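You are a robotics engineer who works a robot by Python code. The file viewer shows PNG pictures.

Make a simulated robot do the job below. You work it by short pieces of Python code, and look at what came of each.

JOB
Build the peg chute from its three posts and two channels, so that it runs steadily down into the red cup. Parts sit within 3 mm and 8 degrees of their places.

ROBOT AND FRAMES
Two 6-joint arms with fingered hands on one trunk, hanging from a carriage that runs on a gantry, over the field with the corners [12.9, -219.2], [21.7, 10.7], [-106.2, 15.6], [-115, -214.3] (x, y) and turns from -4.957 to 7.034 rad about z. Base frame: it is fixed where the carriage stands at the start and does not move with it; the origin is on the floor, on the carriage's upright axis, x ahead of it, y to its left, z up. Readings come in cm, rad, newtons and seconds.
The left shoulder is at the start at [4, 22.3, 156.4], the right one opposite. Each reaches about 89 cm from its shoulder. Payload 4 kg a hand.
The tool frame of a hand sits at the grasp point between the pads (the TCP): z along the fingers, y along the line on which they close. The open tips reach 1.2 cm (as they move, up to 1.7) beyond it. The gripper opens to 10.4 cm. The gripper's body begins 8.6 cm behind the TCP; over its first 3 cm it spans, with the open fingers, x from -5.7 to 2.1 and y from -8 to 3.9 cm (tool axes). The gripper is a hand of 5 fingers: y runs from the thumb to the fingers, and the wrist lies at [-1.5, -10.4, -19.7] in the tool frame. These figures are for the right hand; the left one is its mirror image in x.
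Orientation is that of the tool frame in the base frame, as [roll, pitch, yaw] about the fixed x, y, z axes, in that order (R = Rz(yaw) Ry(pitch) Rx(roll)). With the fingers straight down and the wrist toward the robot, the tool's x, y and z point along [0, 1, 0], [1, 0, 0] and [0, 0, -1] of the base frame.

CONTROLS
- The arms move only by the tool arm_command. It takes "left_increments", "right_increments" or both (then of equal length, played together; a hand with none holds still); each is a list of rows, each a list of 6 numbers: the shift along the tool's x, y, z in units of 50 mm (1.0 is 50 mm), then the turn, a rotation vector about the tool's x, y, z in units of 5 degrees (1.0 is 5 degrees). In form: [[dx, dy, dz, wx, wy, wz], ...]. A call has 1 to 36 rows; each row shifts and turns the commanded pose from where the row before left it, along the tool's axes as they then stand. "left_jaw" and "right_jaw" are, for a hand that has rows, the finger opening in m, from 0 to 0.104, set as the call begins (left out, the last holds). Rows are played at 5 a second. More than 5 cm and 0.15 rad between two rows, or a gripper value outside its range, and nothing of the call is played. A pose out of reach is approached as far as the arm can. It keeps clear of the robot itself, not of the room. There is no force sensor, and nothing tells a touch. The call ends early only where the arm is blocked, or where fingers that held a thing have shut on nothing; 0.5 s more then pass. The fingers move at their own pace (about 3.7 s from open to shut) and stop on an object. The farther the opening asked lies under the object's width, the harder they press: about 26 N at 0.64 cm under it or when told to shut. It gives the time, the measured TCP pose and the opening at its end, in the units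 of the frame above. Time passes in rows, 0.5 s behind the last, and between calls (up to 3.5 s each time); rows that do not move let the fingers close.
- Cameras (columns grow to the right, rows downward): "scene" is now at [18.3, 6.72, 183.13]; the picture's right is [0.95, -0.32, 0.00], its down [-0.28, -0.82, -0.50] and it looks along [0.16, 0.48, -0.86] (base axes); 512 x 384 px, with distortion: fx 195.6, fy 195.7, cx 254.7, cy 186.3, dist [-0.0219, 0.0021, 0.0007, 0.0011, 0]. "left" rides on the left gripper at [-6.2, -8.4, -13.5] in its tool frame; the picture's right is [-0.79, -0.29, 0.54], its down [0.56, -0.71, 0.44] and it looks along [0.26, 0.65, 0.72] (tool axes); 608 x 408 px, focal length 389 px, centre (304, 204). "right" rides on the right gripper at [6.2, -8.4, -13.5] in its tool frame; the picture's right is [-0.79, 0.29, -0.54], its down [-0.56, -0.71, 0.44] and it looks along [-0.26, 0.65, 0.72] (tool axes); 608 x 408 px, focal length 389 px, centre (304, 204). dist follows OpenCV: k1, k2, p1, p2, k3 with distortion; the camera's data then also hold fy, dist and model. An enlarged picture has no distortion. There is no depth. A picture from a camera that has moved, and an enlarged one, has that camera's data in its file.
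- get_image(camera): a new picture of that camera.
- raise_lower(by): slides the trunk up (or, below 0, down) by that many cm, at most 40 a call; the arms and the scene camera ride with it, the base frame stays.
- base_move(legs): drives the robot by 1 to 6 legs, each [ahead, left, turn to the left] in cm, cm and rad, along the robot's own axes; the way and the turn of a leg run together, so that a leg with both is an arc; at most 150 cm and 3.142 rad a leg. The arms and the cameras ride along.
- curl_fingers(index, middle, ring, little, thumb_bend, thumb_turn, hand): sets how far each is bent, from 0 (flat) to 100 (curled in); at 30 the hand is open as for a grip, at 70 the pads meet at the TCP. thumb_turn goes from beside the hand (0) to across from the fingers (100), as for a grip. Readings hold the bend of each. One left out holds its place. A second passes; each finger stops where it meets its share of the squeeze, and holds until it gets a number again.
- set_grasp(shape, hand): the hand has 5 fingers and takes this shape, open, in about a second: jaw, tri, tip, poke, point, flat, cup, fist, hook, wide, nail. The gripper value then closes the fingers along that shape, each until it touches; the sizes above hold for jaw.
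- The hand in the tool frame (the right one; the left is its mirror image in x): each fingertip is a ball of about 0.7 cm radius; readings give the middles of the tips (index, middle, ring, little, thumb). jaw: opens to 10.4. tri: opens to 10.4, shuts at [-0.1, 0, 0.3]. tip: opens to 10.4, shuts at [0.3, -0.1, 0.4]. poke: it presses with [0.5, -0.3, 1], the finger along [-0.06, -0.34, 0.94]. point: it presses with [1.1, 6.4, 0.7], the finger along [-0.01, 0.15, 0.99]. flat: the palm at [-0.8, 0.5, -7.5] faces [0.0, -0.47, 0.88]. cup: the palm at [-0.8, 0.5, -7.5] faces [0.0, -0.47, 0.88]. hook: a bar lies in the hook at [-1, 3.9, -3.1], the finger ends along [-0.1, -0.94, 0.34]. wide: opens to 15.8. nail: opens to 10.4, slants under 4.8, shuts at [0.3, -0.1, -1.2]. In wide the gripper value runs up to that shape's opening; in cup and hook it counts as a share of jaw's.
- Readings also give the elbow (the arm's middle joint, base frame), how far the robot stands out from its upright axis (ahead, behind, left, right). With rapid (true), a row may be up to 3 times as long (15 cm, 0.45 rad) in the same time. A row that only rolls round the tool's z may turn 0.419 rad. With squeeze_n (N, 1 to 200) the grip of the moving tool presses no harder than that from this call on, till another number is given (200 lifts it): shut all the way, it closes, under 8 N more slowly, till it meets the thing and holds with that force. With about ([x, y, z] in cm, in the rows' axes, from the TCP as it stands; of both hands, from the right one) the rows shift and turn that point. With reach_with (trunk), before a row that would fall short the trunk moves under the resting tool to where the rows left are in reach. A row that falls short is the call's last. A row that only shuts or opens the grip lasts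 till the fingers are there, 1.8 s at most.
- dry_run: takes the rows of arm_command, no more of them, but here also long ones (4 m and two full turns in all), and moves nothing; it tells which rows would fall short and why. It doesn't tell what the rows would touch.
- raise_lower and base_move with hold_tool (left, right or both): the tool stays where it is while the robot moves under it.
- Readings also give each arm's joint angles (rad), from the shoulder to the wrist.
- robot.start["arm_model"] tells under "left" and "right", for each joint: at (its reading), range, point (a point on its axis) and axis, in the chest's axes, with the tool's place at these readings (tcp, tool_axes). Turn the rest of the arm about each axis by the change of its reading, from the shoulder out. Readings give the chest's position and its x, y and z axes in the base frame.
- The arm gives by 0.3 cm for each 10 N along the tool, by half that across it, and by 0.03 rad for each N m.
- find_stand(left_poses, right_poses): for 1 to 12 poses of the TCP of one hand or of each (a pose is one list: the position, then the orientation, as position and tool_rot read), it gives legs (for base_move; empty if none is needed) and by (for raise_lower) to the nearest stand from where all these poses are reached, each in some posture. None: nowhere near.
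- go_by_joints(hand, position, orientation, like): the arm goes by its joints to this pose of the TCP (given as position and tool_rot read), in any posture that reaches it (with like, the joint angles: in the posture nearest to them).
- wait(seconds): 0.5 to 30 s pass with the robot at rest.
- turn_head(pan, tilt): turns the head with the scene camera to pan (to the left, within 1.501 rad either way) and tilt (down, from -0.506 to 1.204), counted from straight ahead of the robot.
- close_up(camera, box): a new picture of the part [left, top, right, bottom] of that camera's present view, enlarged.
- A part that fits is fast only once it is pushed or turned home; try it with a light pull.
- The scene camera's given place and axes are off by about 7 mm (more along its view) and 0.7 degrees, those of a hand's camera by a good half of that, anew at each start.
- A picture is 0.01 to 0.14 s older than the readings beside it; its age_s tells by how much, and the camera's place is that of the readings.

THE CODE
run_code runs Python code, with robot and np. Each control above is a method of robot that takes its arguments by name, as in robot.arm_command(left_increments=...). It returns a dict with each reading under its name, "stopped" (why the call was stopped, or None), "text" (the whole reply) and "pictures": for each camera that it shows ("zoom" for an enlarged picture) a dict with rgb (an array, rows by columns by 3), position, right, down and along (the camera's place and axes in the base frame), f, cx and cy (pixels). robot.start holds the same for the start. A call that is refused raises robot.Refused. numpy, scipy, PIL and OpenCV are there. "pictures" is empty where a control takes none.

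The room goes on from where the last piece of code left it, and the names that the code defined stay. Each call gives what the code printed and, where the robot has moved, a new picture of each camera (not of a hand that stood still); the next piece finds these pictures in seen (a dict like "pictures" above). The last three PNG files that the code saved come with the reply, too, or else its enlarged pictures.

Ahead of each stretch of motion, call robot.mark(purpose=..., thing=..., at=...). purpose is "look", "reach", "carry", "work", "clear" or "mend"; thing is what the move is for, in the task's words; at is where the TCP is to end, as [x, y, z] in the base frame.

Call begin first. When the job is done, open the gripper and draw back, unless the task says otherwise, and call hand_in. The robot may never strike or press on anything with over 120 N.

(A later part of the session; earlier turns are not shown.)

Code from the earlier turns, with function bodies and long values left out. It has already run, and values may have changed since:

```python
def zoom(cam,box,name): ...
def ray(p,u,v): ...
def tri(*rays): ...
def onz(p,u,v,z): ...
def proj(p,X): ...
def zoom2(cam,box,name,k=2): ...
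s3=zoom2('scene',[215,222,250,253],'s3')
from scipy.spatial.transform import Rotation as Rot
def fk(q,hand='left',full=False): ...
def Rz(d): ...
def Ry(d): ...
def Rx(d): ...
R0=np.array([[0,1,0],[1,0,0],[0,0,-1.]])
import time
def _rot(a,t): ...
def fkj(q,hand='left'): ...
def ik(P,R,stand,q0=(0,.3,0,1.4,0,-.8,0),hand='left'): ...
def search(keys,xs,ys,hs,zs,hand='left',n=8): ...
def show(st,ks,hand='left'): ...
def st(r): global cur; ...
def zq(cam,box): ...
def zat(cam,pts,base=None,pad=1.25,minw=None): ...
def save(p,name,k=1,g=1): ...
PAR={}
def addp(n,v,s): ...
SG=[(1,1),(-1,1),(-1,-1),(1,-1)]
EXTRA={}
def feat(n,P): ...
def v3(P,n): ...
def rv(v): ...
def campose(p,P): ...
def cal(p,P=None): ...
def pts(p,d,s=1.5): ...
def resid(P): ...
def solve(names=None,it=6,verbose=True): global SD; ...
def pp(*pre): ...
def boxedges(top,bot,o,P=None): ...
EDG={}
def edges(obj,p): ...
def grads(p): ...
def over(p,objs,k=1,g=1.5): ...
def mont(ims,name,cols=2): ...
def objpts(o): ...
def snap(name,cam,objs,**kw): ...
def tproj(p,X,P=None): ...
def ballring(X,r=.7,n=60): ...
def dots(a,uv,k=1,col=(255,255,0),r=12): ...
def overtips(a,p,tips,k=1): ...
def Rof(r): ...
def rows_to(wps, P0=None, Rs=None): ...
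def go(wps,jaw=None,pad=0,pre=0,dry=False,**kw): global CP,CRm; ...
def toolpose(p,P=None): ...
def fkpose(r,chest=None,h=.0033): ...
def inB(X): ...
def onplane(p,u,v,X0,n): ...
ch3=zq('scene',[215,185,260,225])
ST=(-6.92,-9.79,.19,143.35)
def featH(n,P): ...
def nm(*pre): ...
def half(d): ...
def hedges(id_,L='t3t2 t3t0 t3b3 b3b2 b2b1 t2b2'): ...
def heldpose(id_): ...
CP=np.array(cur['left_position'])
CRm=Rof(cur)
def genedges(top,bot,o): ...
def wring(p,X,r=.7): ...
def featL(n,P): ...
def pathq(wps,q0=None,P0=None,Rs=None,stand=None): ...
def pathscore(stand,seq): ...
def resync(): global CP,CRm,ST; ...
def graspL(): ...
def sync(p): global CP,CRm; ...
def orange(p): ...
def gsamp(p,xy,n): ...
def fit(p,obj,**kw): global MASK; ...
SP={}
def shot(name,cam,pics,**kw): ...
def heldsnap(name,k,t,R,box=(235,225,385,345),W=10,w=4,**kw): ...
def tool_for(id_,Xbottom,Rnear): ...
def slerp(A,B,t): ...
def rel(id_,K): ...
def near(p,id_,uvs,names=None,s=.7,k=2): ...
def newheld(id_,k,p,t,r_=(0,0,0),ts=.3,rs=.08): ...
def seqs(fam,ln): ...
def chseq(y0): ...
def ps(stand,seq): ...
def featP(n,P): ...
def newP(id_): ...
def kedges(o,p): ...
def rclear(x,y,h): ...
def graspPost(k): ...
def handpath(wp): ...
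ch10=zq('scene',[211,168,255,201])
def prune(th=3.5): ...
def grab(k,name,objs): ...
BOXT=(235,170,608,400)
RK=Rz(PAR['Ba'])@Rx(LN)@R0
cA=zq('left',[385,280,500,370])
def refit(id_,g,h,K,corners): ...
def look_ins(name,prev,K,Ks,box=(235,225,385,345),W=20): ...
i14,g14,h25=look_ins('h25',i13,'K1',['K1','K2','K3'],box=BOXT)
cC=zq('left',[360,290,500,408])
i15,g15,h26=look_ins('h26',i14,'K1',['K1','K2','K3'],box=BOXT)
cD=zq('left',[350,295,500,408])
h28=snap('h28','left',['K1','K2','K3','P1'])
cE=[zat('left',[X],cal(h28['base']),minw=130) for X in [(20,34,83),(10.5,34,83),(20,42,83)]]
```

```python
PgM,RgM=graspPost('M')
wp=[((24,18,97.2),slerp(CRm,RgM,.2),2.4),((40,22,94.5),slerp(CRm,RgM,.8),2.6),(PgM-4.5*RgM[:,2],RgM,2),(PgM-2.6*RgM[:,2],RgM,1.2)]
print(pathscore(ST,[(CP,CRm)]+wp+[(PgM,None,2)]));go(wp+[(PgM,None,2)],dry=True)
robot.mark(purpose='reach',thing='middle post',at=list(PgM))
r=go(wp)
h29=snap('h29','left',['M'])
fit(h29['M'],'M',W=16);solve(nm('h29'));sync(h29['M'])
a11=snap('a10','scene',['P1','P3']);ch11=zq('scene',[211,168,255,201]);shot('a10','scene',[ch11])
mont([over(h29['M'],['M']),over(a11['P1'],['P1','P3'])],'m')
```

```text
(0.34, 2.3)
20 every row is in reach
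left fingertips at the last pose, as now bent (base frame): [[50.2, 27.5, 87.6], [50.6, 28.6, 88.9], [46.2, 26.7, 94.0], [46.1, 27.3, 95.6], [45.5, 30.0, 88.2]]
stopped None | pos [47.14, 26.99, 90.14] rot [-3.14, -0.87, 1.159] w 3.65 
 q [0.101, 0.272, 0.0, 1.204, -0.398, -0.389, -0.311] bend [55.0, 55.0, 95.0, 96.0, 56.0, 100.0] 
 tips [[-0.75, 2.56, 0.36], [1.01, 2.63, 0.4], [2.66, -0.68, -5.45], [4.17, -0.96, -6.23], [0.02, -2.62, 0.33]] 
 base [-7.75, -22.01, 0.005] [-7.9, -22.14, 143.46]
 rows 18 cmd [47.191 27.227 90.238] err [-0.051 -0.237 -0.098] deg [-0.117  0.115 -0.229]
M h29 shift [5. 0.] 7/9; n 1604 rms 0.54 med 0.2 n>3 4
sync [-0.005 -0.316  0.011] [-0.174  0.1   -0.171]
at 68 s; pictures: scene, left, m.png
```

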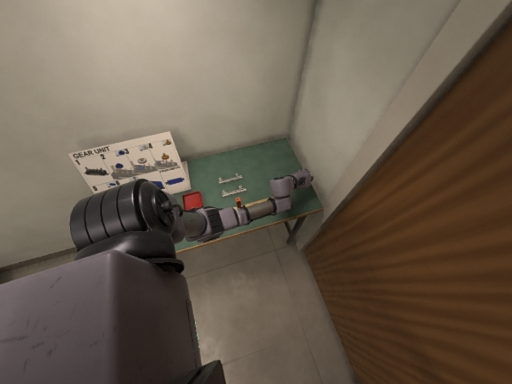

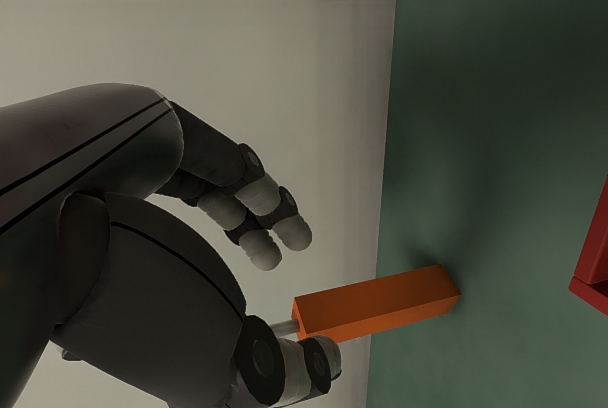

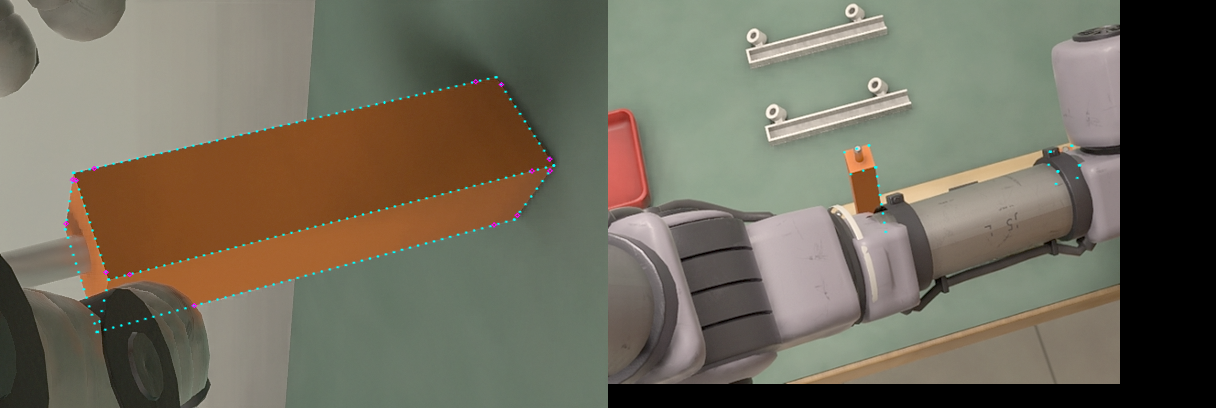

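```python
def grab(k,name,objs):
    Pg,Rg=graspPost(k)
    go([(Pg,Rg,.7)])
    h=snap(name,'left',objs)
    for o in objs: fit(h[o],o,W=16)
    solve(nm(name+'_'));sync(h[k])
    top=np.array([PAR[k+'x'],PAR[k+'y'],PAR['ZT']+PAR[k+'h']])
    E=np.array([Rz(-PAR[k+'a'])@(CP+CRm@x-top) for x in np.array([[-.7,1.35,.4],[1,1.35,.4],[0,-1.55,.3]])]);print(E)
    if abs(E[:2,1]).max()<.72 and abs(E[1,0]+E[2,0])<.4:
        go([],jaw=0,pad=3,squeeze_n=7.5);return h,CRm.T@(top-CP),CRm.T@Rz(PAR[k+'a'])
    return h,None,None
h30,tM,RM_=grab('M','h30',['M'])
BOXM=(235,190,490,360)
if tM is not None:
    HTS=.1;i17,g17=heldsnap('h31','M',tM,RM_,box=BOXM,w=8);save(over(g17,[i17],2),'m')
```

```text
stopped None | pos [48.06, 29.08, 88.38] rot [-3.14, -0.87, 1.159] w 3.65 
 q [0.166, 0.297, 0.0, 1.037, -0.438, -0.281, -0.255] bend [55.0, 55.0, 95.0, 96.0, 56.0, 100.0] 
 tips [[-0.75, 2.56, 0.36], [1.01, 2.63, 0.4], [2.66, -0.68, -5.45], [4.17, -0.96, -6.23], [0.02, -2.62, 0.33]] 
 base [-7.75, -22.01, 0.005] [-7.91, -22.15, 143.46]
 rows 5 cmd [47.978 29.056 88.567] err [ 0.082  0.024 -0.187] deg [-0.117  0.115 -0.229]
M h30 shift [ 3. -4.] 7/9; n 1618 rms 0.54 med 0.2 n>3 4
sync [ 0.067  0.045 -0.065] [-0.173  0.121 -0.16 ]
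[[ 1.542 -0.389 -2.158]
 [ 1.546  0.708 -0.86 ]
 [-1.356 -0.005 -1.557]]
stopped None | pos [48.04, 29.05, 88.37] rot [-3.14, -0.868, 1.159] w 1.02 
 q [0.164, 0.297, 0.0, 1.038, -0.436, -0.281, -0.255] bend [66.0, 66.0, 100.0, 100.0, 64.0, 100.0] 
 tips [[-0.59, 1.04, 0.5], [0.96, 1.22, 0.51], [2.66, -0.55, -6.26], [4.17, -0.86, -6.76], [0.12, -1.74, 0.25]] 
 base [-7.75, -22.01, 0.005] [-7.91, -22.16, 143.46]
 rows 3 cmd [48.045 29.101 88.502] err [-0.005 -0.051 -0.132] deg [-0.049  0.04  -0.07 ]
H18 h31 shift [ 1. 10.] 5/7; H18 t [ 1.267 -0.265 -0.648] dt [ 0.071 -0.07   0.051] dR [0.031 0.871 0.838]
at 72 s; pictures: scene, left, m.png
```

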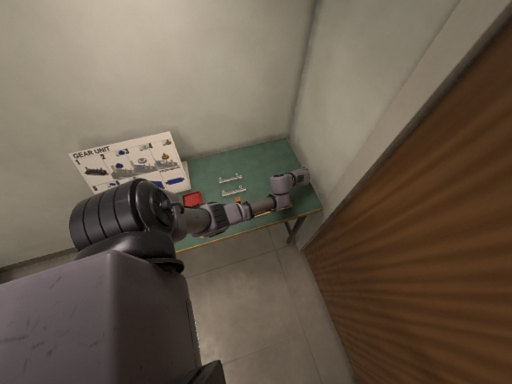

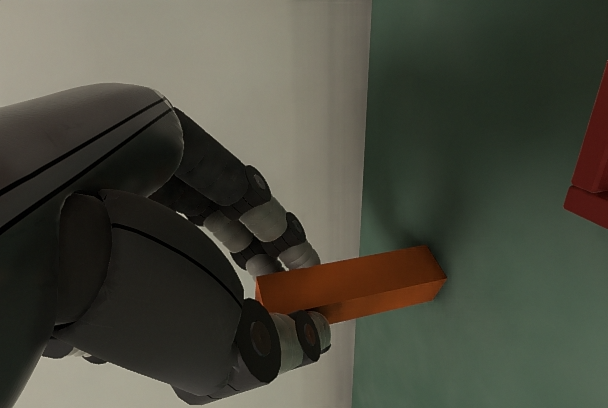

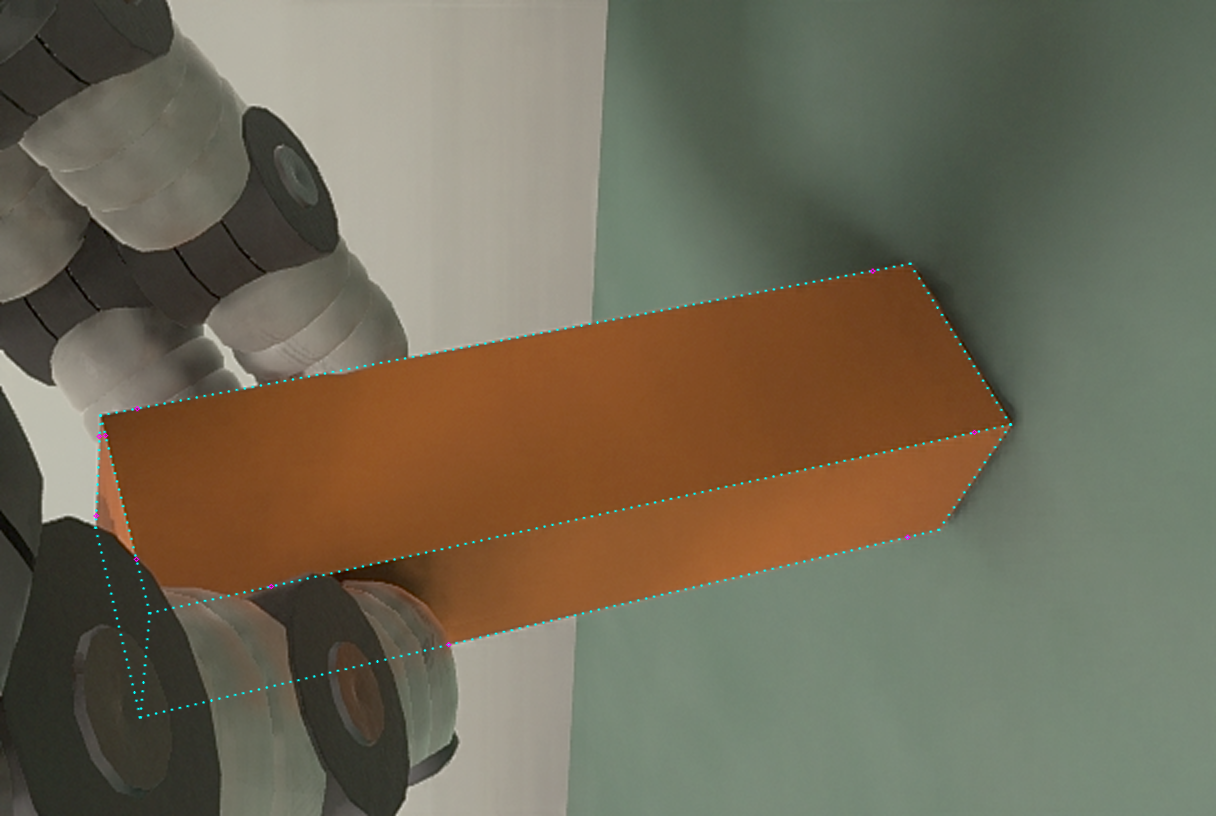

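```python
K2=feat('K2m0',PAR)
robot.mark(purpose='carry',thing='middle post',at=list(tool_for(i17,K2,RK)[0]))
r=go([(CP+[0,0,.8],None,.3)])
HTS=.06;i18,g18=heldsnap('h32','M',*heldpose(i17),box=BOXM,w=10)
t,R=heldpose(i18);print([(R.T@(np.array(cur['left_fingertips'][i])-t)) for i in (0,1,4)])
mont([over(g17,[i17]),over(g18,[i18])],'m')
```

```text
stopped None | pos [47.85, 29.05, 89.06] rot [-3.14, -0.874, 1.161] w 1.02 
 q [0.152, 0.3, 0.0, 1.08, -0.419, -0.307, -0.276] bend [66.0, 66.0, 100.0, 100.0, 64.0, 100.0] 
 tips [[-0.59, 1.04, 0.5], [0.96, 1.22, 0.51], [2.69, -0.31, -6.57], [4.3, -0.71, -6.97], [0.12, -1.74, 0.25]] 
 base [-7.75, -22.01, 0.005] [-7.92, -22.15, 143.46]
 rows 3 cmd [48.045 29.101 89.302] err [-0.195 -0.051 -0.242] deg [ 0.267 -0.098  0.045]
H19 h32 shift [1. 2.] 5/7; H19 t [ 1.253 -0.248 -0.653] dt [-0.014  0.017 -0.005] dR [0.28  1.047 0.171]
[array([ 1.325, -0.375, -2.119]), array([ 1.481,  0.673, -0.973]), array([-1.468, -0.097, -1.47 ])]
at 73 s; pictures: scene, left, m.png
```

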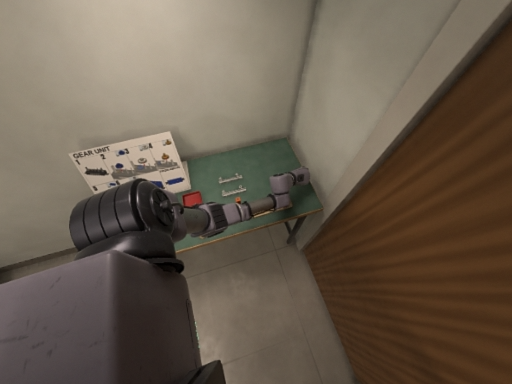

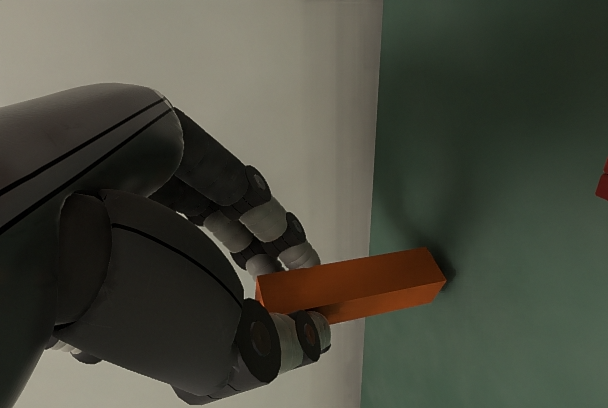

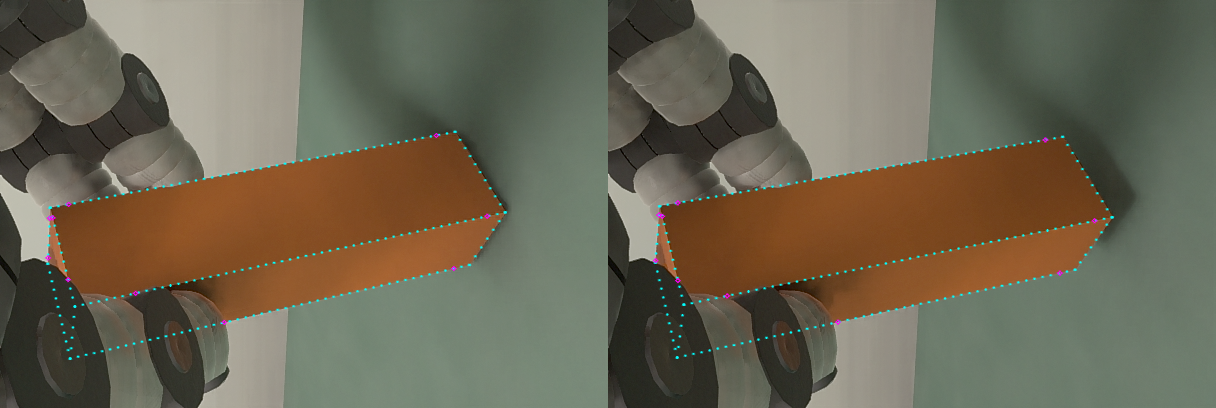

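```python
Pt,Rt=tool_for(i18,K2+[0,0,2.2],RK);print(Pt,np.degrees(Rot.from_matrix(Rt@RK.T).as_rotvec()))
wp=[((46.5,28.7,93.5),slerp(CRm,Rt,.15),1.8),((41,27,96),slerp(CRm,Rt,.5),2.2),((28,22.5,96),Rt,2.4),(Pt+[1.5,0,2.6],Rt,2),(Pt+[.1,0,.8],Rt,1.4),(Pt,Rt,.8)]
print(pathscore(ST,[(CP,CRm)]+wp));go(wp+[(Pt-[0,0,2.7],None,3)],dry=True)
r=go(wp,pad=1,squeeze_n=9)
HTS=.06
i19,g19,h33=look_ins('h33',i18,'K2',['K2','K3','P3'],box=BOXM)
```

```text
[23.425 21.728 91.63 ] [-2.158 -0.852  0.261]
(0.57, 2.7)
19 every row is in reach
left fingertips at the last pose, as now bent (base frame): [[24.4, 21.6, 88.0], [24.5, 22.6, 89.2], [22.7, 18.5, 95.1], [22.4, 19.3, 96.6], [21.6, 22.0, 88.6]]
stopped None | pos [23.32, 21.37, 91.61] rot [3.113, -0.835, 1.56] w 0.95 
 q [-0.524, 0.171, 0.0, 1.798, -0.923, -0.745, 0.358] bend [66.0, 67.0, 100.0, 100.0, 64.0, 100.0] 
 tips [[-0.59, 1.04, 0.5], [0.96, 1.22, 0.51], [2.69, -0.31, -6.57], [4.3, -0.71, -6.97], [0.12, -1.74, 0.25]] 
 base [-7.75, -22.02, 0.005] [-7.91, -22.16, 143.46]
 rows 19 cmd [23.425 21.728 91.63 ] err [-0.105 -0.358 -0.02 ] deg [-0.026 -0.171  0.057]
K2 h33 shift [-3.  4.] 9/9; K3 h33 shift [-2.  4.] 7/9; P3 h33 shift [-2.  4.] 7/7; H20 h33 shift [ 1. -1.] 3/3; H20 h33 shift [0. 0.] 5/7; K2 h33 shift [0. 0.] 9/9; K3 h33 shift [0. 0.] 7/9; P3 h33 shift [0. 0.] 7/7; H20 h33 shift [ 5. -1.] 5/5; n 1704 rms 0.53 med 0.2 n>3 4
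top [-0.147 -0.238 10.115] foot [-0.094 -0.248  2.32 ] tilt [-0.391  0.073] yaw 0.01
in hand [ 1.233 -0.284 -0.68 ] [ 1.948  0.569 -2.495]
sync [-0.117 -0.197  0.116] [ 0.111 -0.067  0.085]
at 77 s; pictures: scene, left, m.png
```

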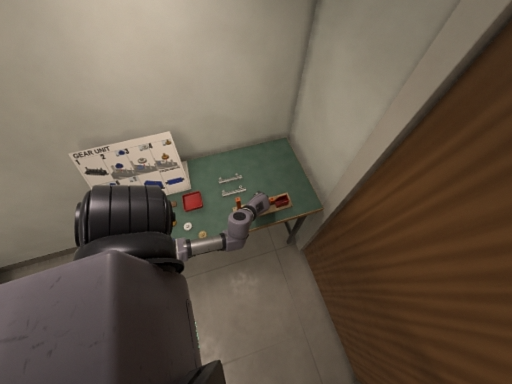

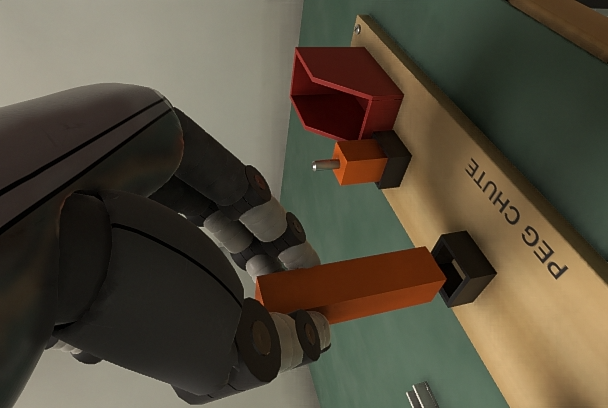

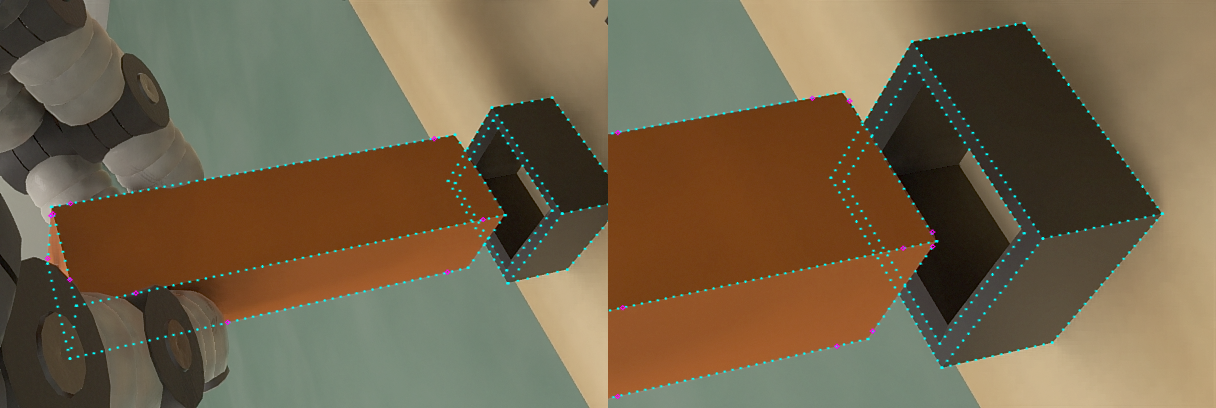

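```python
Pt,Rt=tool_for(i19,K2+[0,0,1.5],RK)
r=go([(Pt+[0,0,.35],Rt,.35),(Pt,Rt,.2)])
HTS=.04;i20,g20,h34=look_ins('h34',i19,'K2',['K2','K3','P3'],box=BOXM)
e=(feat(i20+'c',PAR)-K2)[:2];print(e)
if np.abs(e).max()<.15:
    robot.mark(purpose='work',thing='middle post',at=list(Pt-[0,0,1.5]))
    d=np.r_[-e*.8,0]
    r=go([(CP+d+[0,0,-.1],None,.2),(CP+d+[0,0,-.5],None,.2),(CP+d+[0,0,-1.75],None,.26)],pad=1)
    i21,g21,h35=look_ins('h35',i20,'K2',['K2','K3','P3'],box=BOXM)
```

```text
stopped None | pos [23.57, 21.79, 90.59] rot [3.125, -0.84, 1.553] w 0.95 
 q [-0.506, 0.171, 0.0, 1.754, -0.937, -0.733, 0.375] bend [66.0, 67.0, 100.0, 100.0, 64.0, 100.0] 
 tips [[-0.59, 1.04, 0.5], [0.96, 1.22, 0.51], [2.69, -0.31, -6.57], [4.3, -0.71, -6.97], [0.12, -1.74, 0.25]] 
 base [-7.75, -22.01, 0.005] [-7.91, -22.16, 143.46]
 rows 4 cmd [23.455 21.766 90.924] err [ 0.115  0.024 -0.334] deg [ 0.069 -0.036  0.095]
K2 h34 shift [ -1. -11.] 7/9; K3 h34 shift [ -1. -12.] 7/9; P3 h34 shift [ -2. -14.] 7/7; H21 h34 shift [ 3. -1.] 3/3; H21 h34 shift [0. 0.] 5/7; K2 h34 shift [0. 0.] 7/9; K3 h34 shift [0. 0.] 7/9; P3 h34 shift [0. 0.] 7/7; H21 h34 shift [2. 0.] 5/5; n 1766 rms 0.53 med 0.2 n>3 4
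top [0.14  0.004 9.155] foot [0.132 0.025 1.36 ] tilt [ 0.061 -0.163] yaw 0.12
in hand [ 1.237 -0.284 -0.676] [ 1.99   0.532 -2.393]
sync [ 0.137 -0.005 -0.142] [0.124 0.091 0.016]
[0.132 0.021]
stopped None | pos [23.55, 21.76, 89.06] rot [3.123, -0.843, 1.553] w 0.99 
 q [-0.494, 0.169, 0.0, 1.689, -0.993, -0.7, 0.443] bend [67.0, 67.0, 100.0, 100.0, 65.0, 100.0] 
 tips [[-0.58, 1.1, 0.27], [0.96, 1.22, 0.51], [2.69, -0.31, -6.57], [4.3, -0.71, -6.97], [0.12, -1.74, 0.25]] 
 base [-7.76, -22.02, 0.005] [-7.91, -22.14, 143.47]
 rows 10 cmd [23.486 21.745 89.033] err [0.064 0.015 0.027] deg [ 0.116 -0.207 -0.007]
K2 h35 shift [-12.   6.] 7/9; K3 h35 shift [-14.   4.] 7/9; P3 h35 shift [-17.   5.] 7/7; H22 h35 shift [1. 3.] 3/3; H22 h35 shift [-6.  1.] 5/7; K2 h35 shift [0. 0.] 7/9; K3 h35 shift [0. 0.] 7/9; P3 h35 shift [0. 0.] 7/7; H22 h35 shift [-3.  1.] 3/3; n 1824 rms 0.52 med 0.2 n>3 4
top [0.126 0.055 7.794] foot [ 0.024  0.048 -0.001] tilt [0.762 0.056] yaw -0.20
in hand [ 1.353 -0.277 -0.739] [ 1.594  1.412 -2.671]
sync [0.093 0.044 0.26 ] [ 0.187 -0.173 -0.03 ]
at 80 s; pictures: scene, left, m.png
```

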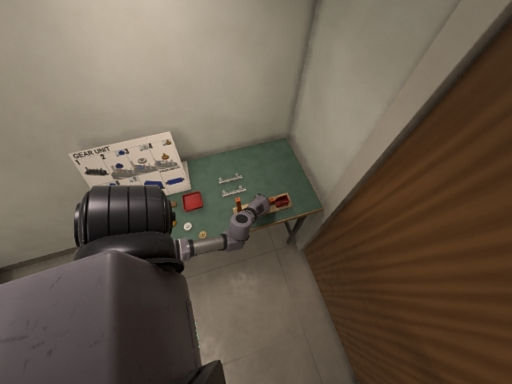

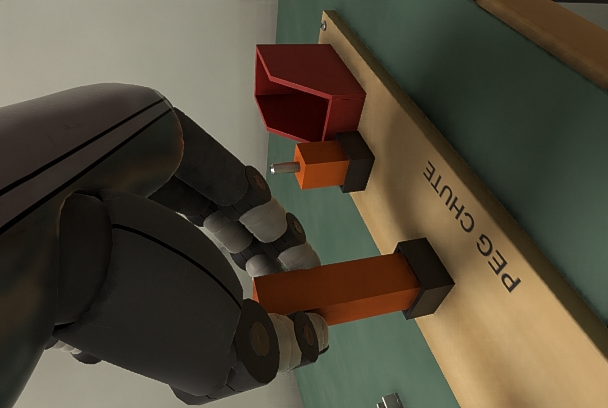

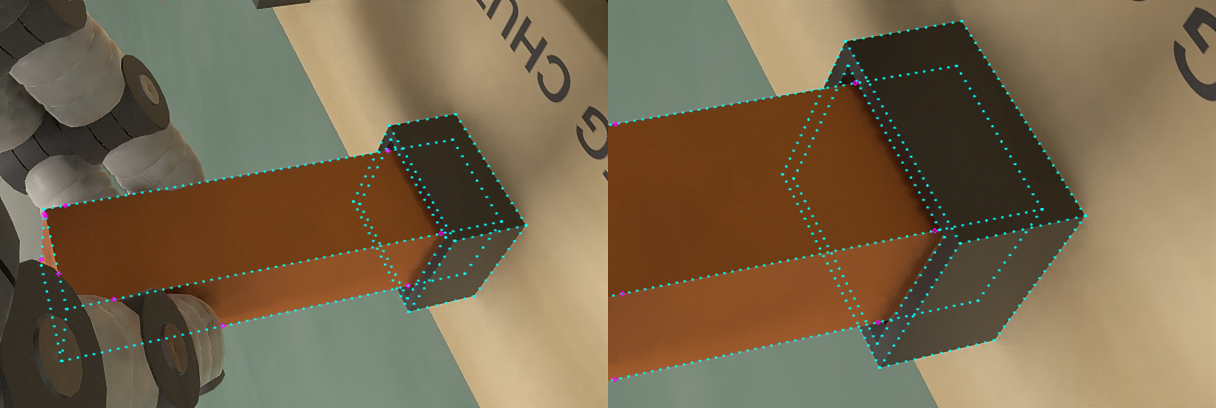

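```python
for n,v,s_ in [('CL',12.4,.3),('CW',.75,.1),('CH',.9,.3),('Ct',.15,.05),('CRu',.9,.3),('CRv',1.8,.2),('CRw',1.5,.4),('CRs',8.944,.05),('CRr',.65,.08),('CRh',1.2,.05)]: addp(n,v,s_)
SL=np.degrees(np.arctan(.5));RAX=Ry(-SL)@[0,0,1]
def chloc(n,P):
    if n[0] in 'tb':
        i,j=SG[int(n[1])];return np.array([P['CL']*(i>0),P['CW']*j,P['CH']*(n[0]=='t')])
    if n[0]=='i':
        i,j=SG[int(n[1])];return np.array([P['CL'] if i>0 else P['Ct'],(P['CW']-P['Ct'])*j,P['CH']])
    c=np.array([P['CRu']+P['CRs']*(int(n[1])-1),P['CRv'],P['CRw']])
    if n[0]=='q': c=c-RAX*P['CRh']
    if len(n)>2:
        a=np.radians(float(n[3:]));c=c+Ry(-SL)@[np.cos(a),np.sin(a),0]*P['CRr']
    return c
def featD(n,P):
    k=n[:2];return np.array([P[k+'x'],P[k+'y'],P['ZT']-P['cb']])+Rz(P[k+'a'])@chloc(n[2:],P)
EXTRA['D']=featD
for k,x,y in [('DA',9.3,33.5),('DB',9.6,41.5)]: addp(k+'x',x,1);addp(k+'y',y,1);addp(k+'a',-2,3)
def chp(k,l): return dict(zip([k+n for n in ('t1','t0','t3','t2','r1','r2','b2','b3')],l))
pts(s3,chp('DB',[(161,262),(728,94),(746,157),(178,329),(190,199),(601,78)]),2.);pts(s3,chp('DA',[(241,634),(829,453),(849,520),(258,705),(271,566),(697,437)]),2.)
pts(ch3,half(chp('DB',[(236,318),(699,194),(716,243),(249,369),(260,268),(595,179),(252,383),(714,257)])),1.);pts(ch3,half(chp('DA',[(305,599),(786,464),(804,515),(318,652),(330,545),(677,448),(321,666),(802,528)])),1.)
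ch3['position'],ch3['Rc']=SP['a3']
pts(cA,half(dict(DBt3=(290,336),DBb3=(372,316),DBt0=(252,406),DBr2=(309,683),DAr2=(555,274))),.8)
solve(nm('C','D'))
def cedges(k,L): return [(k+e[:2],k+e[2:]) for e in L.split()]
EDG['D']=lambda ob,o: cedges(ob,'t0t1 t2t3 b2b3 t1t2 i0i1 i2i3 t2b2 t3b3')
for p_ in (cA,cC,cD):
    for k in ('DA','DB'): fit(p_,k,W=3,w=2,only=cedges(k,'t0t1 t2t3 b2b3 i0i1 i2i3'),frac=.3)
prune();solve();pp('C','D','ZT','cb','left')
def overc(p,ks,others=(),k=1,g=1.3):
    a=over(p,list(ks)+list(others),k,g)
    for c in ks:
        for rr in ('r1','r2','q1','q2'): dots(a,proj(cal(p),[feat(f'{c}{rr}_{t}',PAR) for t in range(0,360,12)]),k,(255,60,0) if rr[0]=='r' else (0,0,255),10)
    return a
mont([overc(cA,['DA','DB']),overc(cD,['DA','DB']),overc(ch10,['DA','DB']),overc(ch3,['DA','DB'])],'m')
```

```text
n 1890 rms 0.52 med 0.2 n>3 4
DA h20 shift [-3. -1.] 5/5; DB h20 shift [-3. -3.] 5/5; DA h25 shift [-3. -1.] 5/5; DB h25 shift [-3. -3.] 5/5; DA h26 shift [-3. -1.] 5/5; DB h26 shift [-3. -3.] 5/5; pruned 8
n 1934 rms 0.41 med 0.2 n>3 2
left_t0=0.381±0.011  left_r0=-0.004±0.001  left_t1=-0.120±0.013  left_r1=0.008±0.000  left_t2=1.126±0.020  left_r2=0.007±0.000  ZT=82.147±0.020  cb=0.077±0.014  CL=12.369±0.023  CW=0.744±0.006  CH=0.963±0.005  Ct=0.194±0.010  CRu=0.902±0.025  CRv=1.749±0.024  CRw=1.332±0.021  CRs=8.946±0.025  CRr=0.650±0.080  CRh=1.200±0.050  DAx=9.424±0.031  DAy=33.787±0.027  DAa=-2.123±0.075  DBx=9.725±0.032  DBy=41.783±0.032  DBa=-2.152±0.093
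at 80 s; pictures: m.png
```

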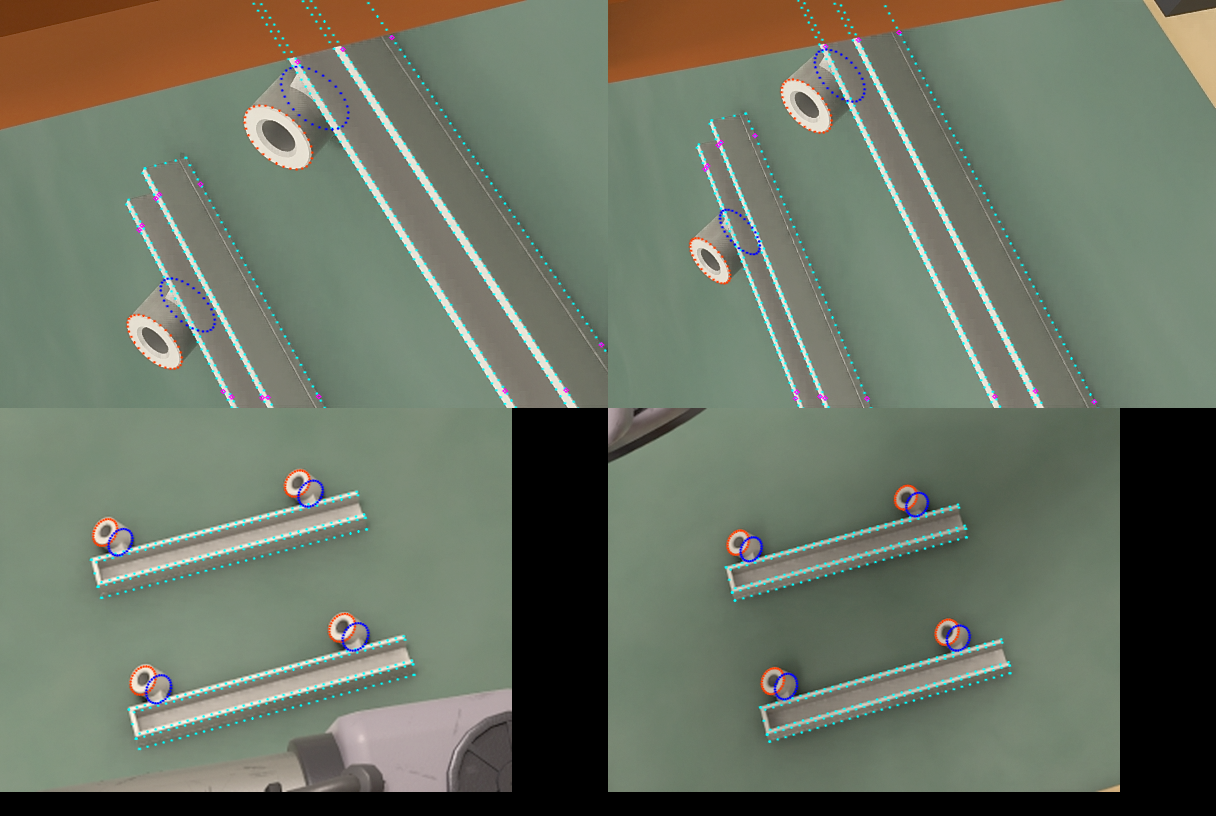

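```python
def chseq(y0):
    Rc=Rz(y0-2)@R0
    return [((15.2,33.6,83.2),Rc,4),((15.2,33.6,90),None,8),((27,20.2,96),Ry(26.6)@Rc,10,25),((27,20.2,89),None,8),((27,20.2,96),None,8),((15.5,41.6,83.2),Rc,10,25),((19,20.5,100),Ry(26.6)@Rc,10,25),((19,20.5,94),None,8)]
def rclear(x,y,h):
    P=np.array([[56.3,-37],[56.3,-44.9]]);W=(Rz(h)[:2,:2]@P.T).T+[x,y];return float(W[:,0].max().round(1)),float(W[:,1].min().round(1))
o=[];t=time.time();sq=chseq(-90)
for x in (-14,-11,-8,-5,-2,2,6):
    for y in (-22,-18,-14,-10,-6,-2):
        for h in (-40,-30,-20,-10,0,10):
          for z in (143.4,147,151):
            if rclear(x,y,h)[0]<52: o.append((ps((x,y,h,z),sq),x,y,h,z,rclear(x,y,h)))
o.sort(reverse=True)
for x in o[:10]:print(x)
print([x for x in o if x[4]<144][:8]);print([x for x in o if x[3]==0][:5],time.time()-t)
```

```text
(5.4, -14, -2, -20, 151, (26.2, -63.4))
(5.1, -11, -2, -20, 151, (29.2, -63.4))
(5.0, -2, -6, -10, 151, (47.0, -60.0))
(4.6, -8, -2, -20, 151, (32.2, -63.4))
(4.6, -11, -6, -20, 151, (29.2, -67.4))
(4.5, -2, -10, -10, 151, (47.0, -64.0))
(4.4, -5, -10, -10, 147, (44.0, -64.0))
(4.4, -8, -6, -20, 151, (32.2, -67.4))
(4.1, -2, -2, -10, 151, (47.0, -56.0))
(4.1, -5, -6, -10, 151, (44.0, -60.0))
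[(2.6, -8, -18, -10, 143.4, (41.0, -72.0)), (2.5, -8, -14, -10, 143.4, (41.0, -68.0)), (2.3, -8, -6, -10, 143.4, (41.0, -60.0)), (2.3, -11, -14, -10, 143.4, (38.0, -68.0)), (2.2, -8, -10, -10, 143.4, (41.0, -64.0)), (2.1, -11, -10, -10, 143.4, (38.0, -64.0)), (1.8, -8, -2, -10, 143.4, (41.0, -56.0)), (1.6, -11, -6, -10, 143.4, (38.0, -60.0))]
[(0.2, -5, -10, 0, 151, (51.3, -54.9)), (0.1, -8, -10, 0, 151, (48.3, -54.9)), (0.0, -5, -6, 0, 151, (51.3, -50.9)), (-1, -5, -2, 0, 151, (51.3, -46.9)), (-1, -5, -2, 0, 147, (51.3, -46.9))] 7.931551218032837
at 80 s; pictures: none, as the robot has not moved
```

```python
print(ps((-5,-9,-12,150),sq),rclear(-5,-9,-12))
robot.mark(purpose='clear',thing='middle post',at=list(CP+[0,-4.2,3]))
r=go([(CP+[-.08,0,.3],None,.15),(CP+[0,-1,1],None,1.2),(CP+[0,-4.2,3.2],None,1.5)],jaw=3.6,pre=2)
newP('P2')
def survey(name,Ks,Ps,Ds=(),W=20):
    h=snap(name,'left',list(Ks)+list(Ps))
    for o in Ks: fit(h[o],o,W=W,only=kedges(o,h[o]),w=4)
    for o in Ps: fit(h[o],o,W=W,w=4)
    return h
h36=survey('h36',['K2','K3'],['P2','P3']);solve(nm('h36','P2'));pp('P2');save(over(h36['P2'],['P2']),'m')
robot.mark(purpose='reach',thing='lower channel',at=[15.2,33.6,83.2])
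r=st(robot.raise_lower(by=6.5))
```

```text
4.9 (42.4, -64.6)
stopped None | pos [23.32, 17.65, 91.82] rot [3.125, -0.839, 1.553] w 3.66 
 q [-0.513, 0.033, 0.0, 1.817, -1.005, -0.74, 0.281] bend [56.0, 56.0, 95.0, 96.0, 55.0, 100.0] 
 tips [[-0.81, 2.58, 0.46], [0.97, 2.46, 0.45], [2.62, -0.73, -5.6], [4.15, -0.96, -6.17], [-0.02, -2.59, 0.32]] 
 base [-7.75, -22.01, 0.005] [-7.91, -22.14, 143.46]
 rows 10 cmd [23.579 17.588 92.493] err [-0.259  0.062 -0.673] deg [-0.298  0.046  0.108]
K2 h36 shift [5. 2.] 8/9; K3 h36 shift [ 4. -1.] 7/9; P2 h36 shift [0. 4.] 5/7; P3 h36 shift [ 3. -1.] 7/7; n 1988 rms 0.41 med 0.2 n>3 2
P2_t0=-0.018±0.011  P2_r0=0.001±0.005  P2_t1=0.012±0.022  P2_r1=-0.001±0.002  P2_t2=0.030±0.013  P2_r2=-0.005±0.004
stopped None | pos [23.38, 17.58, 98.33] rot [3.125, -0.839, 1.553] w 3.66 
 q [-0.515, 0.033, 0.0, 1.815, -1.007, -0.738, 0.284] bend [56.0, 56.0, 95.0, 96.0, 55.0, 100.0] 
 tips [[-0.81, 2.58, 0.46], [0.97, 2.46, 0.45], [2.62, -0.73, -5.6], [4.15, -0.96, -6.17], [-0.02, -2.59, 0.32]] 
 base [-7.75, -22.01, 0.005] [-7.9, -22.18, 149.91]
at 85 s; pictures: scene, right, left, m.png
```

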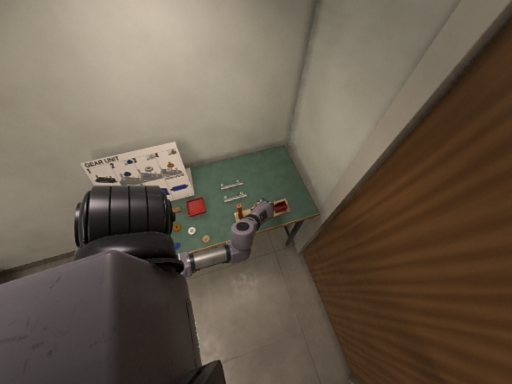

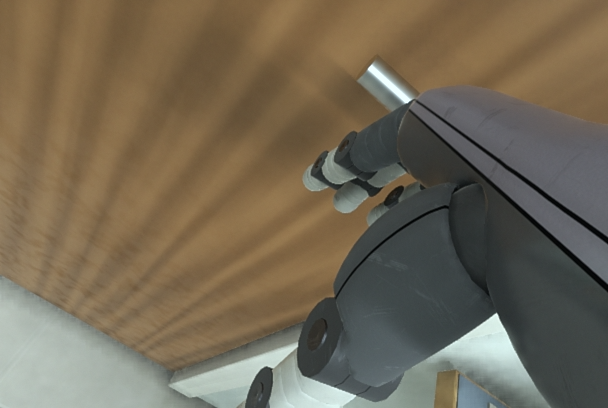

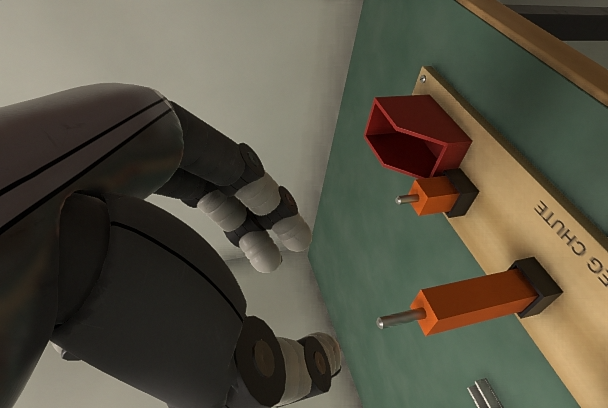

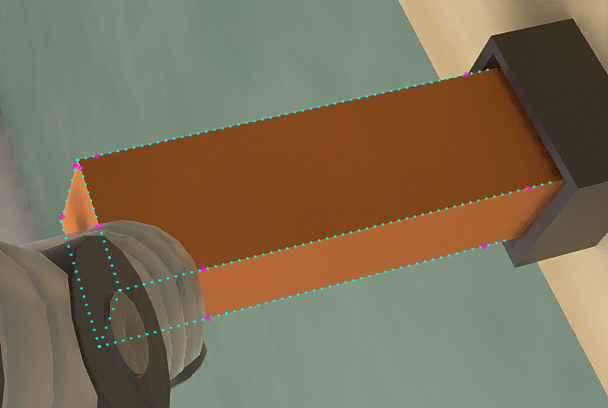

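```python
h37=survey('h37',['K2','K3'],['P2','P3']);solve(nm('h37','h36','P2'));pp('P2')
pin37=[zat('left',[feat(n,PAR),feat(n[:2]+'u',PAR)],cal(h37['base'])) for n in ('P2p','P3p')];shot('h37','left',pin37)
mont([dots(over(p_,[n[:2]]),proj(cal(p_),feat(n,PAR)),1,(255,0,0),25) for p_,n in zip(pin37,('P2p','P3p'))],'m')
r=st(robot.base_move(legs=[[1.55,13.4,np.radians(-12.3)]]));resync();print(ST)
def graspCh(k,u=5.75,tilt=2.5):
    R=Rz(PAR[k+'a'])@Rx(-tilt)@Rz(-90)@R0
    c=np.array([PAR[k+'x'],PAR[k+'y'],PAR['ZT']-PAR['cb']])+Rz(PAR[k+'a'])@[u,0,0]
    P=c-R@[.12,-.1,.36];P[2]=c[2]+.68-(R@[0,1.3,.42])[2]
    return P,R
PgA,RgA=graspCh('DA');print(PgA,[ (PgA+RgA@x)[2]-82.07 for x in ([0,1.3,.42],[0,-1.4,.3],[0,2.3,.42],[0,-2.4,.32])])
wp=[((27,30,97),slerp(CRm,RgA,.55),2,8),((17.5,34,91),RgA,2.2,8),(PgA+[0,0,4.5],RgA,2),(PgA+[0,0,2.8],RgA,1.2)]
pathq(wp+[(PgA,None,3)]);go(wp+[(PgA,None,3)],dry=True)
```

```text
K2 h37 shift [7. 6.] 8/9; K3 h37 shift [7. 5.] 7/9; P2 h37 shift [6. 4.] 7/7; P3 h37 shift [7. 4.] 7/7; n 2046 rms 0.4 med 0.2 n>3 2
P2_t0=-0.017±0.009  P2_r0=0.002±0.003  P2_t1=0.014±0.019  P2_r1=-0.001±0.001  P2_t2=0.031±0.009  P2_r2=-0.005±0.003
stopped None | pos [33.61, 23.62, 98.33] rot [3.125, -0.839, 1.343] w 3.66 
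 q [-0.515, 0.033, 0.0, 1.817, -1.005, -0.738, 0.283] bend [56.0, 56.0, 95.0, 96.0, 55.0, 100.0] 
 tips [[-0.81, 2.58, 0.46], [0.97, 2.46, 0.45], [2.62, -0.73, -5.6], [4.15, -0.96, -6.17], [-0.02, -2.59, 0.32]] 
 base [-5.2, -9.04, -0.212] [-4.93, -8.91, 149.8]
(-4.93, -8.91, np.float64(-11.865050142442941), 149.8)
[15.047 33.494 83.113] [np.float64(0.6803806468065261), np.float64(0.6824940875099372), np.float64(0.7240000341718513), np.float64(0.6188937357129589)]
[32.7 24.5 98.1] [-0.58  0.11  0.    1.9  -0.8  -0.7   0.14] 0.0 sv 5.4 el [-12.  19. 120.] cam [ 19.4  13.7 103.9]
[31.7 25.4 98. ] [-0.64  0.2   0.    1.96 -0.58 -0.68  0.01] 0.0 sv 5.6 el [-12.  23. 121.] cam [ 17.8  16.3 104.9]
[30.8 26.4 97.8] [-0.7   0.33  0.    2.01 -0.38 -0.65 -0.07] 0.0 sv 5.9 el [-13.  27. 123.] cam [ 16.4  19.  105.9]
[29.8 27.3 97.6] [-0.77  0.47  0.    2.04 -0.21 -0.61 -0.1 ] 0.01 sv 5.9 el [-12.  31. 126.] cam [ 15.3  21.8 106.8]
[28.9 28.2 97.4] [-0.85  0.63  0.    2.05 -0.06 -0.53 -0.11] 0.01 sv 5.3 el [-11.  36. 129.] cam [ 14.5  24.7 107.6]
[27.9 29.1 97.2] [-0.93  0.8   0.    2.04  0.07 -0.42 -0.11] 0.0 sv 4.2 el [ -8.  40. 133.] cam [ 13.8  27.5 108.3]
[27. 30. 97.] [-1.01  0.96  0.    2.01  0.2  -0.29 -0.11] 0.0 sv 2.9 el [ -5.  43. 137.] cam [ 13.5  30.4 108.9]
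[25.4 30.7 96. ] [-1.06  1.06  0.    1.99  0.47 -0.2  -0.34] 0.0 sv 2.6 el [ -3.  44. 139.] cam [ 12.7  32.8 108.6]
[23.8 31.3 95. ] [-1.1   1.18  0.    1.99  0.96 -0.14 -0.76] 0.01 sv 2.1 el [  0.  45. 141.] cam [ 12.1  35.3 108.1]
[22.2 32.  94. ] [-1.07  1.32  0.    1.93  1.87 -0.19 -1.57] 0.01 sv 1.0 el [  5.  46. 143.] cam [ 11.6  37.6 107.5]
[20.7 32.7 93. ] [-0.98  1.26  0.    1.82  2.06 -0.43 -1.84] 0.0 sv 2.7 el [  3.  46. 141.] cam [ 11.4  39.8 106.7]
[19.1 33.3 92. ] [-0.89  1.17  0.    1.72  2.04 -0.65 -1.93] 0.0 sv 4.5 el [  2.  45. 139.] cam [ 11.3  41.9 105.8]
[17.5 34.  91. ] [-0.79  1.09  0.    1.62  1.98 -0.87 -1.99] 0.0 sv 6.0 el [  1.  44. 136.] cam [ 11.4  43.8 104.8]
[16.7 33.8 89.9] [-0.78  1.04  0.    1.6   1.94 -0.9  -2.  ] 0.0 sv 6.5 el [ -0.  43. 135.] cam [ 10.5  43.7 103.7]
[15.9 33.7 88.7] [-0.76  0.99  0.    1.57  1.9  -0.92 -2.01] 0.0 sv 6.5 el [ -1.  42. 134.] cam [  9.7  43.5 102.5]
[15.  33.5 87.6] [-0.74  0.94  0.    1.55  1.86 -0.93 -2.03] 0.0 sv 6.5 el [ -2.  42. 133.] cam [  8.9  43.3 101.4]
[15.  33.5 86.8] [-0.71  0.91  0.    1.51  1.83 -0.96 -2.04] 0.0 sv 6.6 el [ -2.  41. 132.] cam [  8.9  43.3 100.6]
[15.  33.5 85.9] [-0.68  0.88  0.    1.48  1.8  -0.99 -2.05] 0.0 sv 6.6 el [ -2.  40. 131.] cam [ 8.9 43.3 99.7]
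[15.  33.5 83.1] [-0.57  0.78  0.    1.35  1.73 -1.06 -2.11] 0.01 sv 6.5 el [ -2.  38. 128.] cam [ 8.9 43.3 96.9]
19 every row is in reach
left fingertips at the last pose, as now bent (base frame): [[14.2, 30.9, 82.9], [16.0, 30.9, 82.9], [17.8, 34.3, 88.7], [19.4, 34.6, 89.3], [15.2, 36.0, 82.7]]
at 87 s; pictures: scene, right, left, m.png
```

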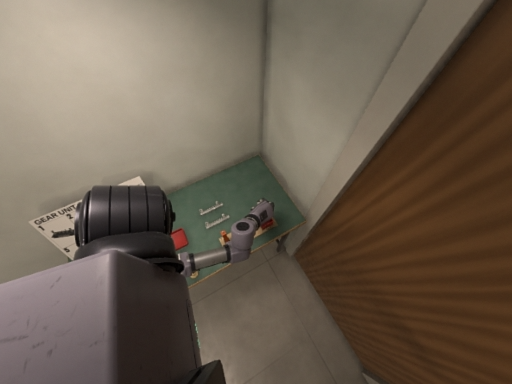

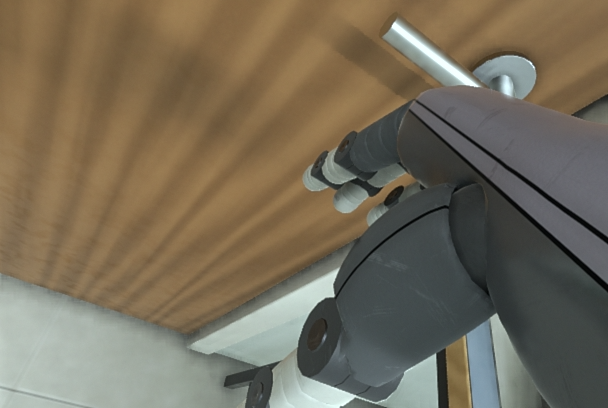

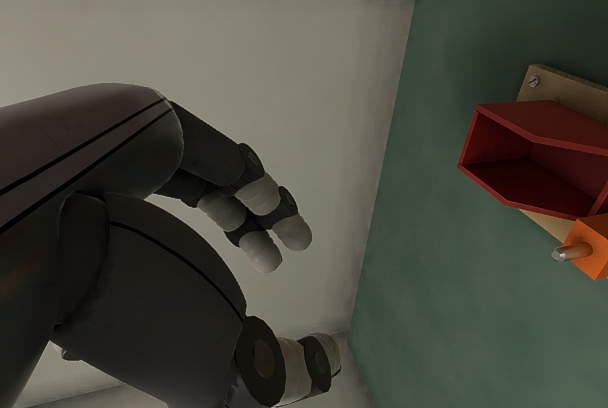

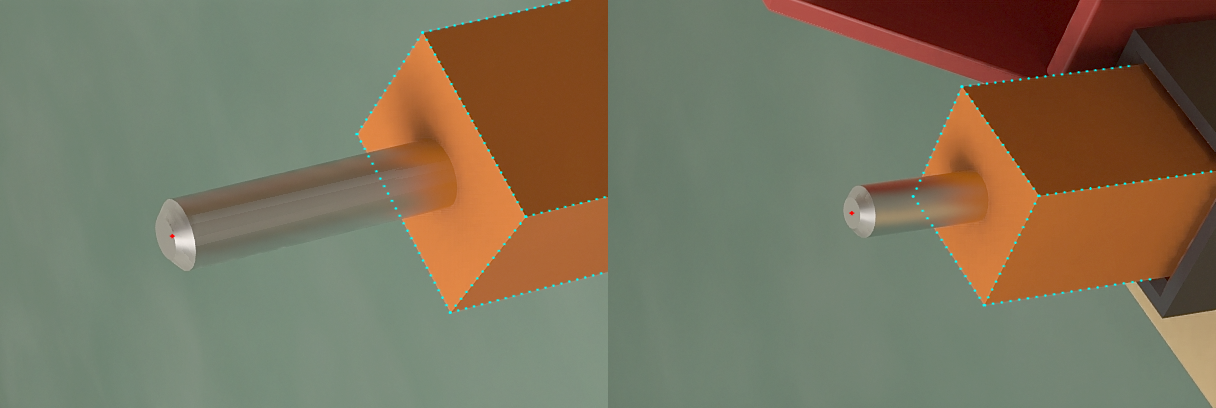

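```python
pts(pin37[0],dict(P2p=(165,237)),1.)
wp=[((32,28,96.5),Rz(-42)@Rx(17)@R0,2,7),((25,33.5,91.5),RgA,2,7),(PgA+[1.5,0.2,4.8],RgA,2.2),(PgA+[0,0,2.8],RgA,1.2)]
sc=pathscore(ST,[(CP,CRm)]+wp);print(sc)
H=handpath(wp).reshape(-1,3);d=np.hypot(H[:,0]-15.2,H[:,1]-22.4);print('min to tall post',np.hypot(d,np.maximum(H[:,2]-97.6,0)).min())
if sc[1]>3.5:
    r=go(wp,jaw=3.2,pad=1)
    h38=snap('h38','left',['K1','K2']);h38['c']=zq('left',[250,200,530,400]);shot('h38','left',[h38['c']])
    save(overc(h38['c'],['DA'],k=2),'m')
```

```text
(0.32, 2.9)
min to tall post 6.07843457929252
at 87 s; pictures: none, as the robot has not moved
```

```python
c=[]
for X in (32,35):
  for Y in (25,28,31):
    for yw,l_ in [(-30,15),(-40,5),(-45,15),(-30,0),(-55,0)]:
        w_=[((X,Y,96),Rz(yw)@Rx(l_)@R0,2,7),((26,33,91.5),RgA,2,7),(PgA+[1.5,0.2,4.8],RgA,2.2),(PgA+[0,0,2.8],RgA,1.2)]
        c.append((pathscore(ST,[(CP,CRm)]+w_)[::-1],-len(rows_to(w_)[0]),X,Y,yw,l_,w_))
c.sort(key=lambda v:(min(v[0][0],4.5),v[1]),reverse=True);print([x[:6] for x in c[:6]])
wp=c[0][-1]
H=handpath(wp).reshape(-1,3);d=np.hypot(H[:,0]-15.2,H[:,1]-22.4);print('min to tall post',np.hypot(d,np.maximum(H[:,2]-97.6,0)).min())
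if c[0][0][0]>3.5:
    r=go(wp,jaw=3.2,pad=1)
    h38=snap('h38','left',['K1','K2']);h38['c']=zq('left',[250,200,530,400]);shot('h38','left',[h38['c']])
    save(overc(h38['c'],['DA'],k=2),'m')
```

```text
[((4.8, 0.43), -23, 32, 25, -55, 0), ((5.1, 0.43), -23, 35, 28, -55, 0), ((5.5, 0.43), -24, 35, 25, -55, 0), ((4.4, 0.43), -23, 35, 31, -55, 0), ((4.4, 0.43), -24, 35, 25, -40, 5), ((4.3, 0.43), -25, 35, 25, -30, 0)]
min to tall post 6.078434579292504
stopped None | pos [15.18, 33.38, 85.88] rot [3.099, 0.002, -0.036] w 3.3 
 q [-0.668, 0.871, 0.0, 1.477, 1.792, -0.991, -2.04] bend [57.0, 58.0, 95.0, 96.0, 57.0, 100.0] 
 tips [[-0.83, 2.29, 0.41], [0.97, 2.26, 0.43], [2.62, -0.73, -5.6], [4.15, -0.96, -6.17], [-0.04, -2.41, 0.34]] 
 base [-5.19, -8.99, -0.212] [-4.94, -8.88, 149.8]
 rows 24 cmd [15.047 33.494 85.913] err [ 0.133 -0.114 -0.033] deg [0.064 0.112 0.06 ]
at 92 s; pictures: scene, left, m.png
```

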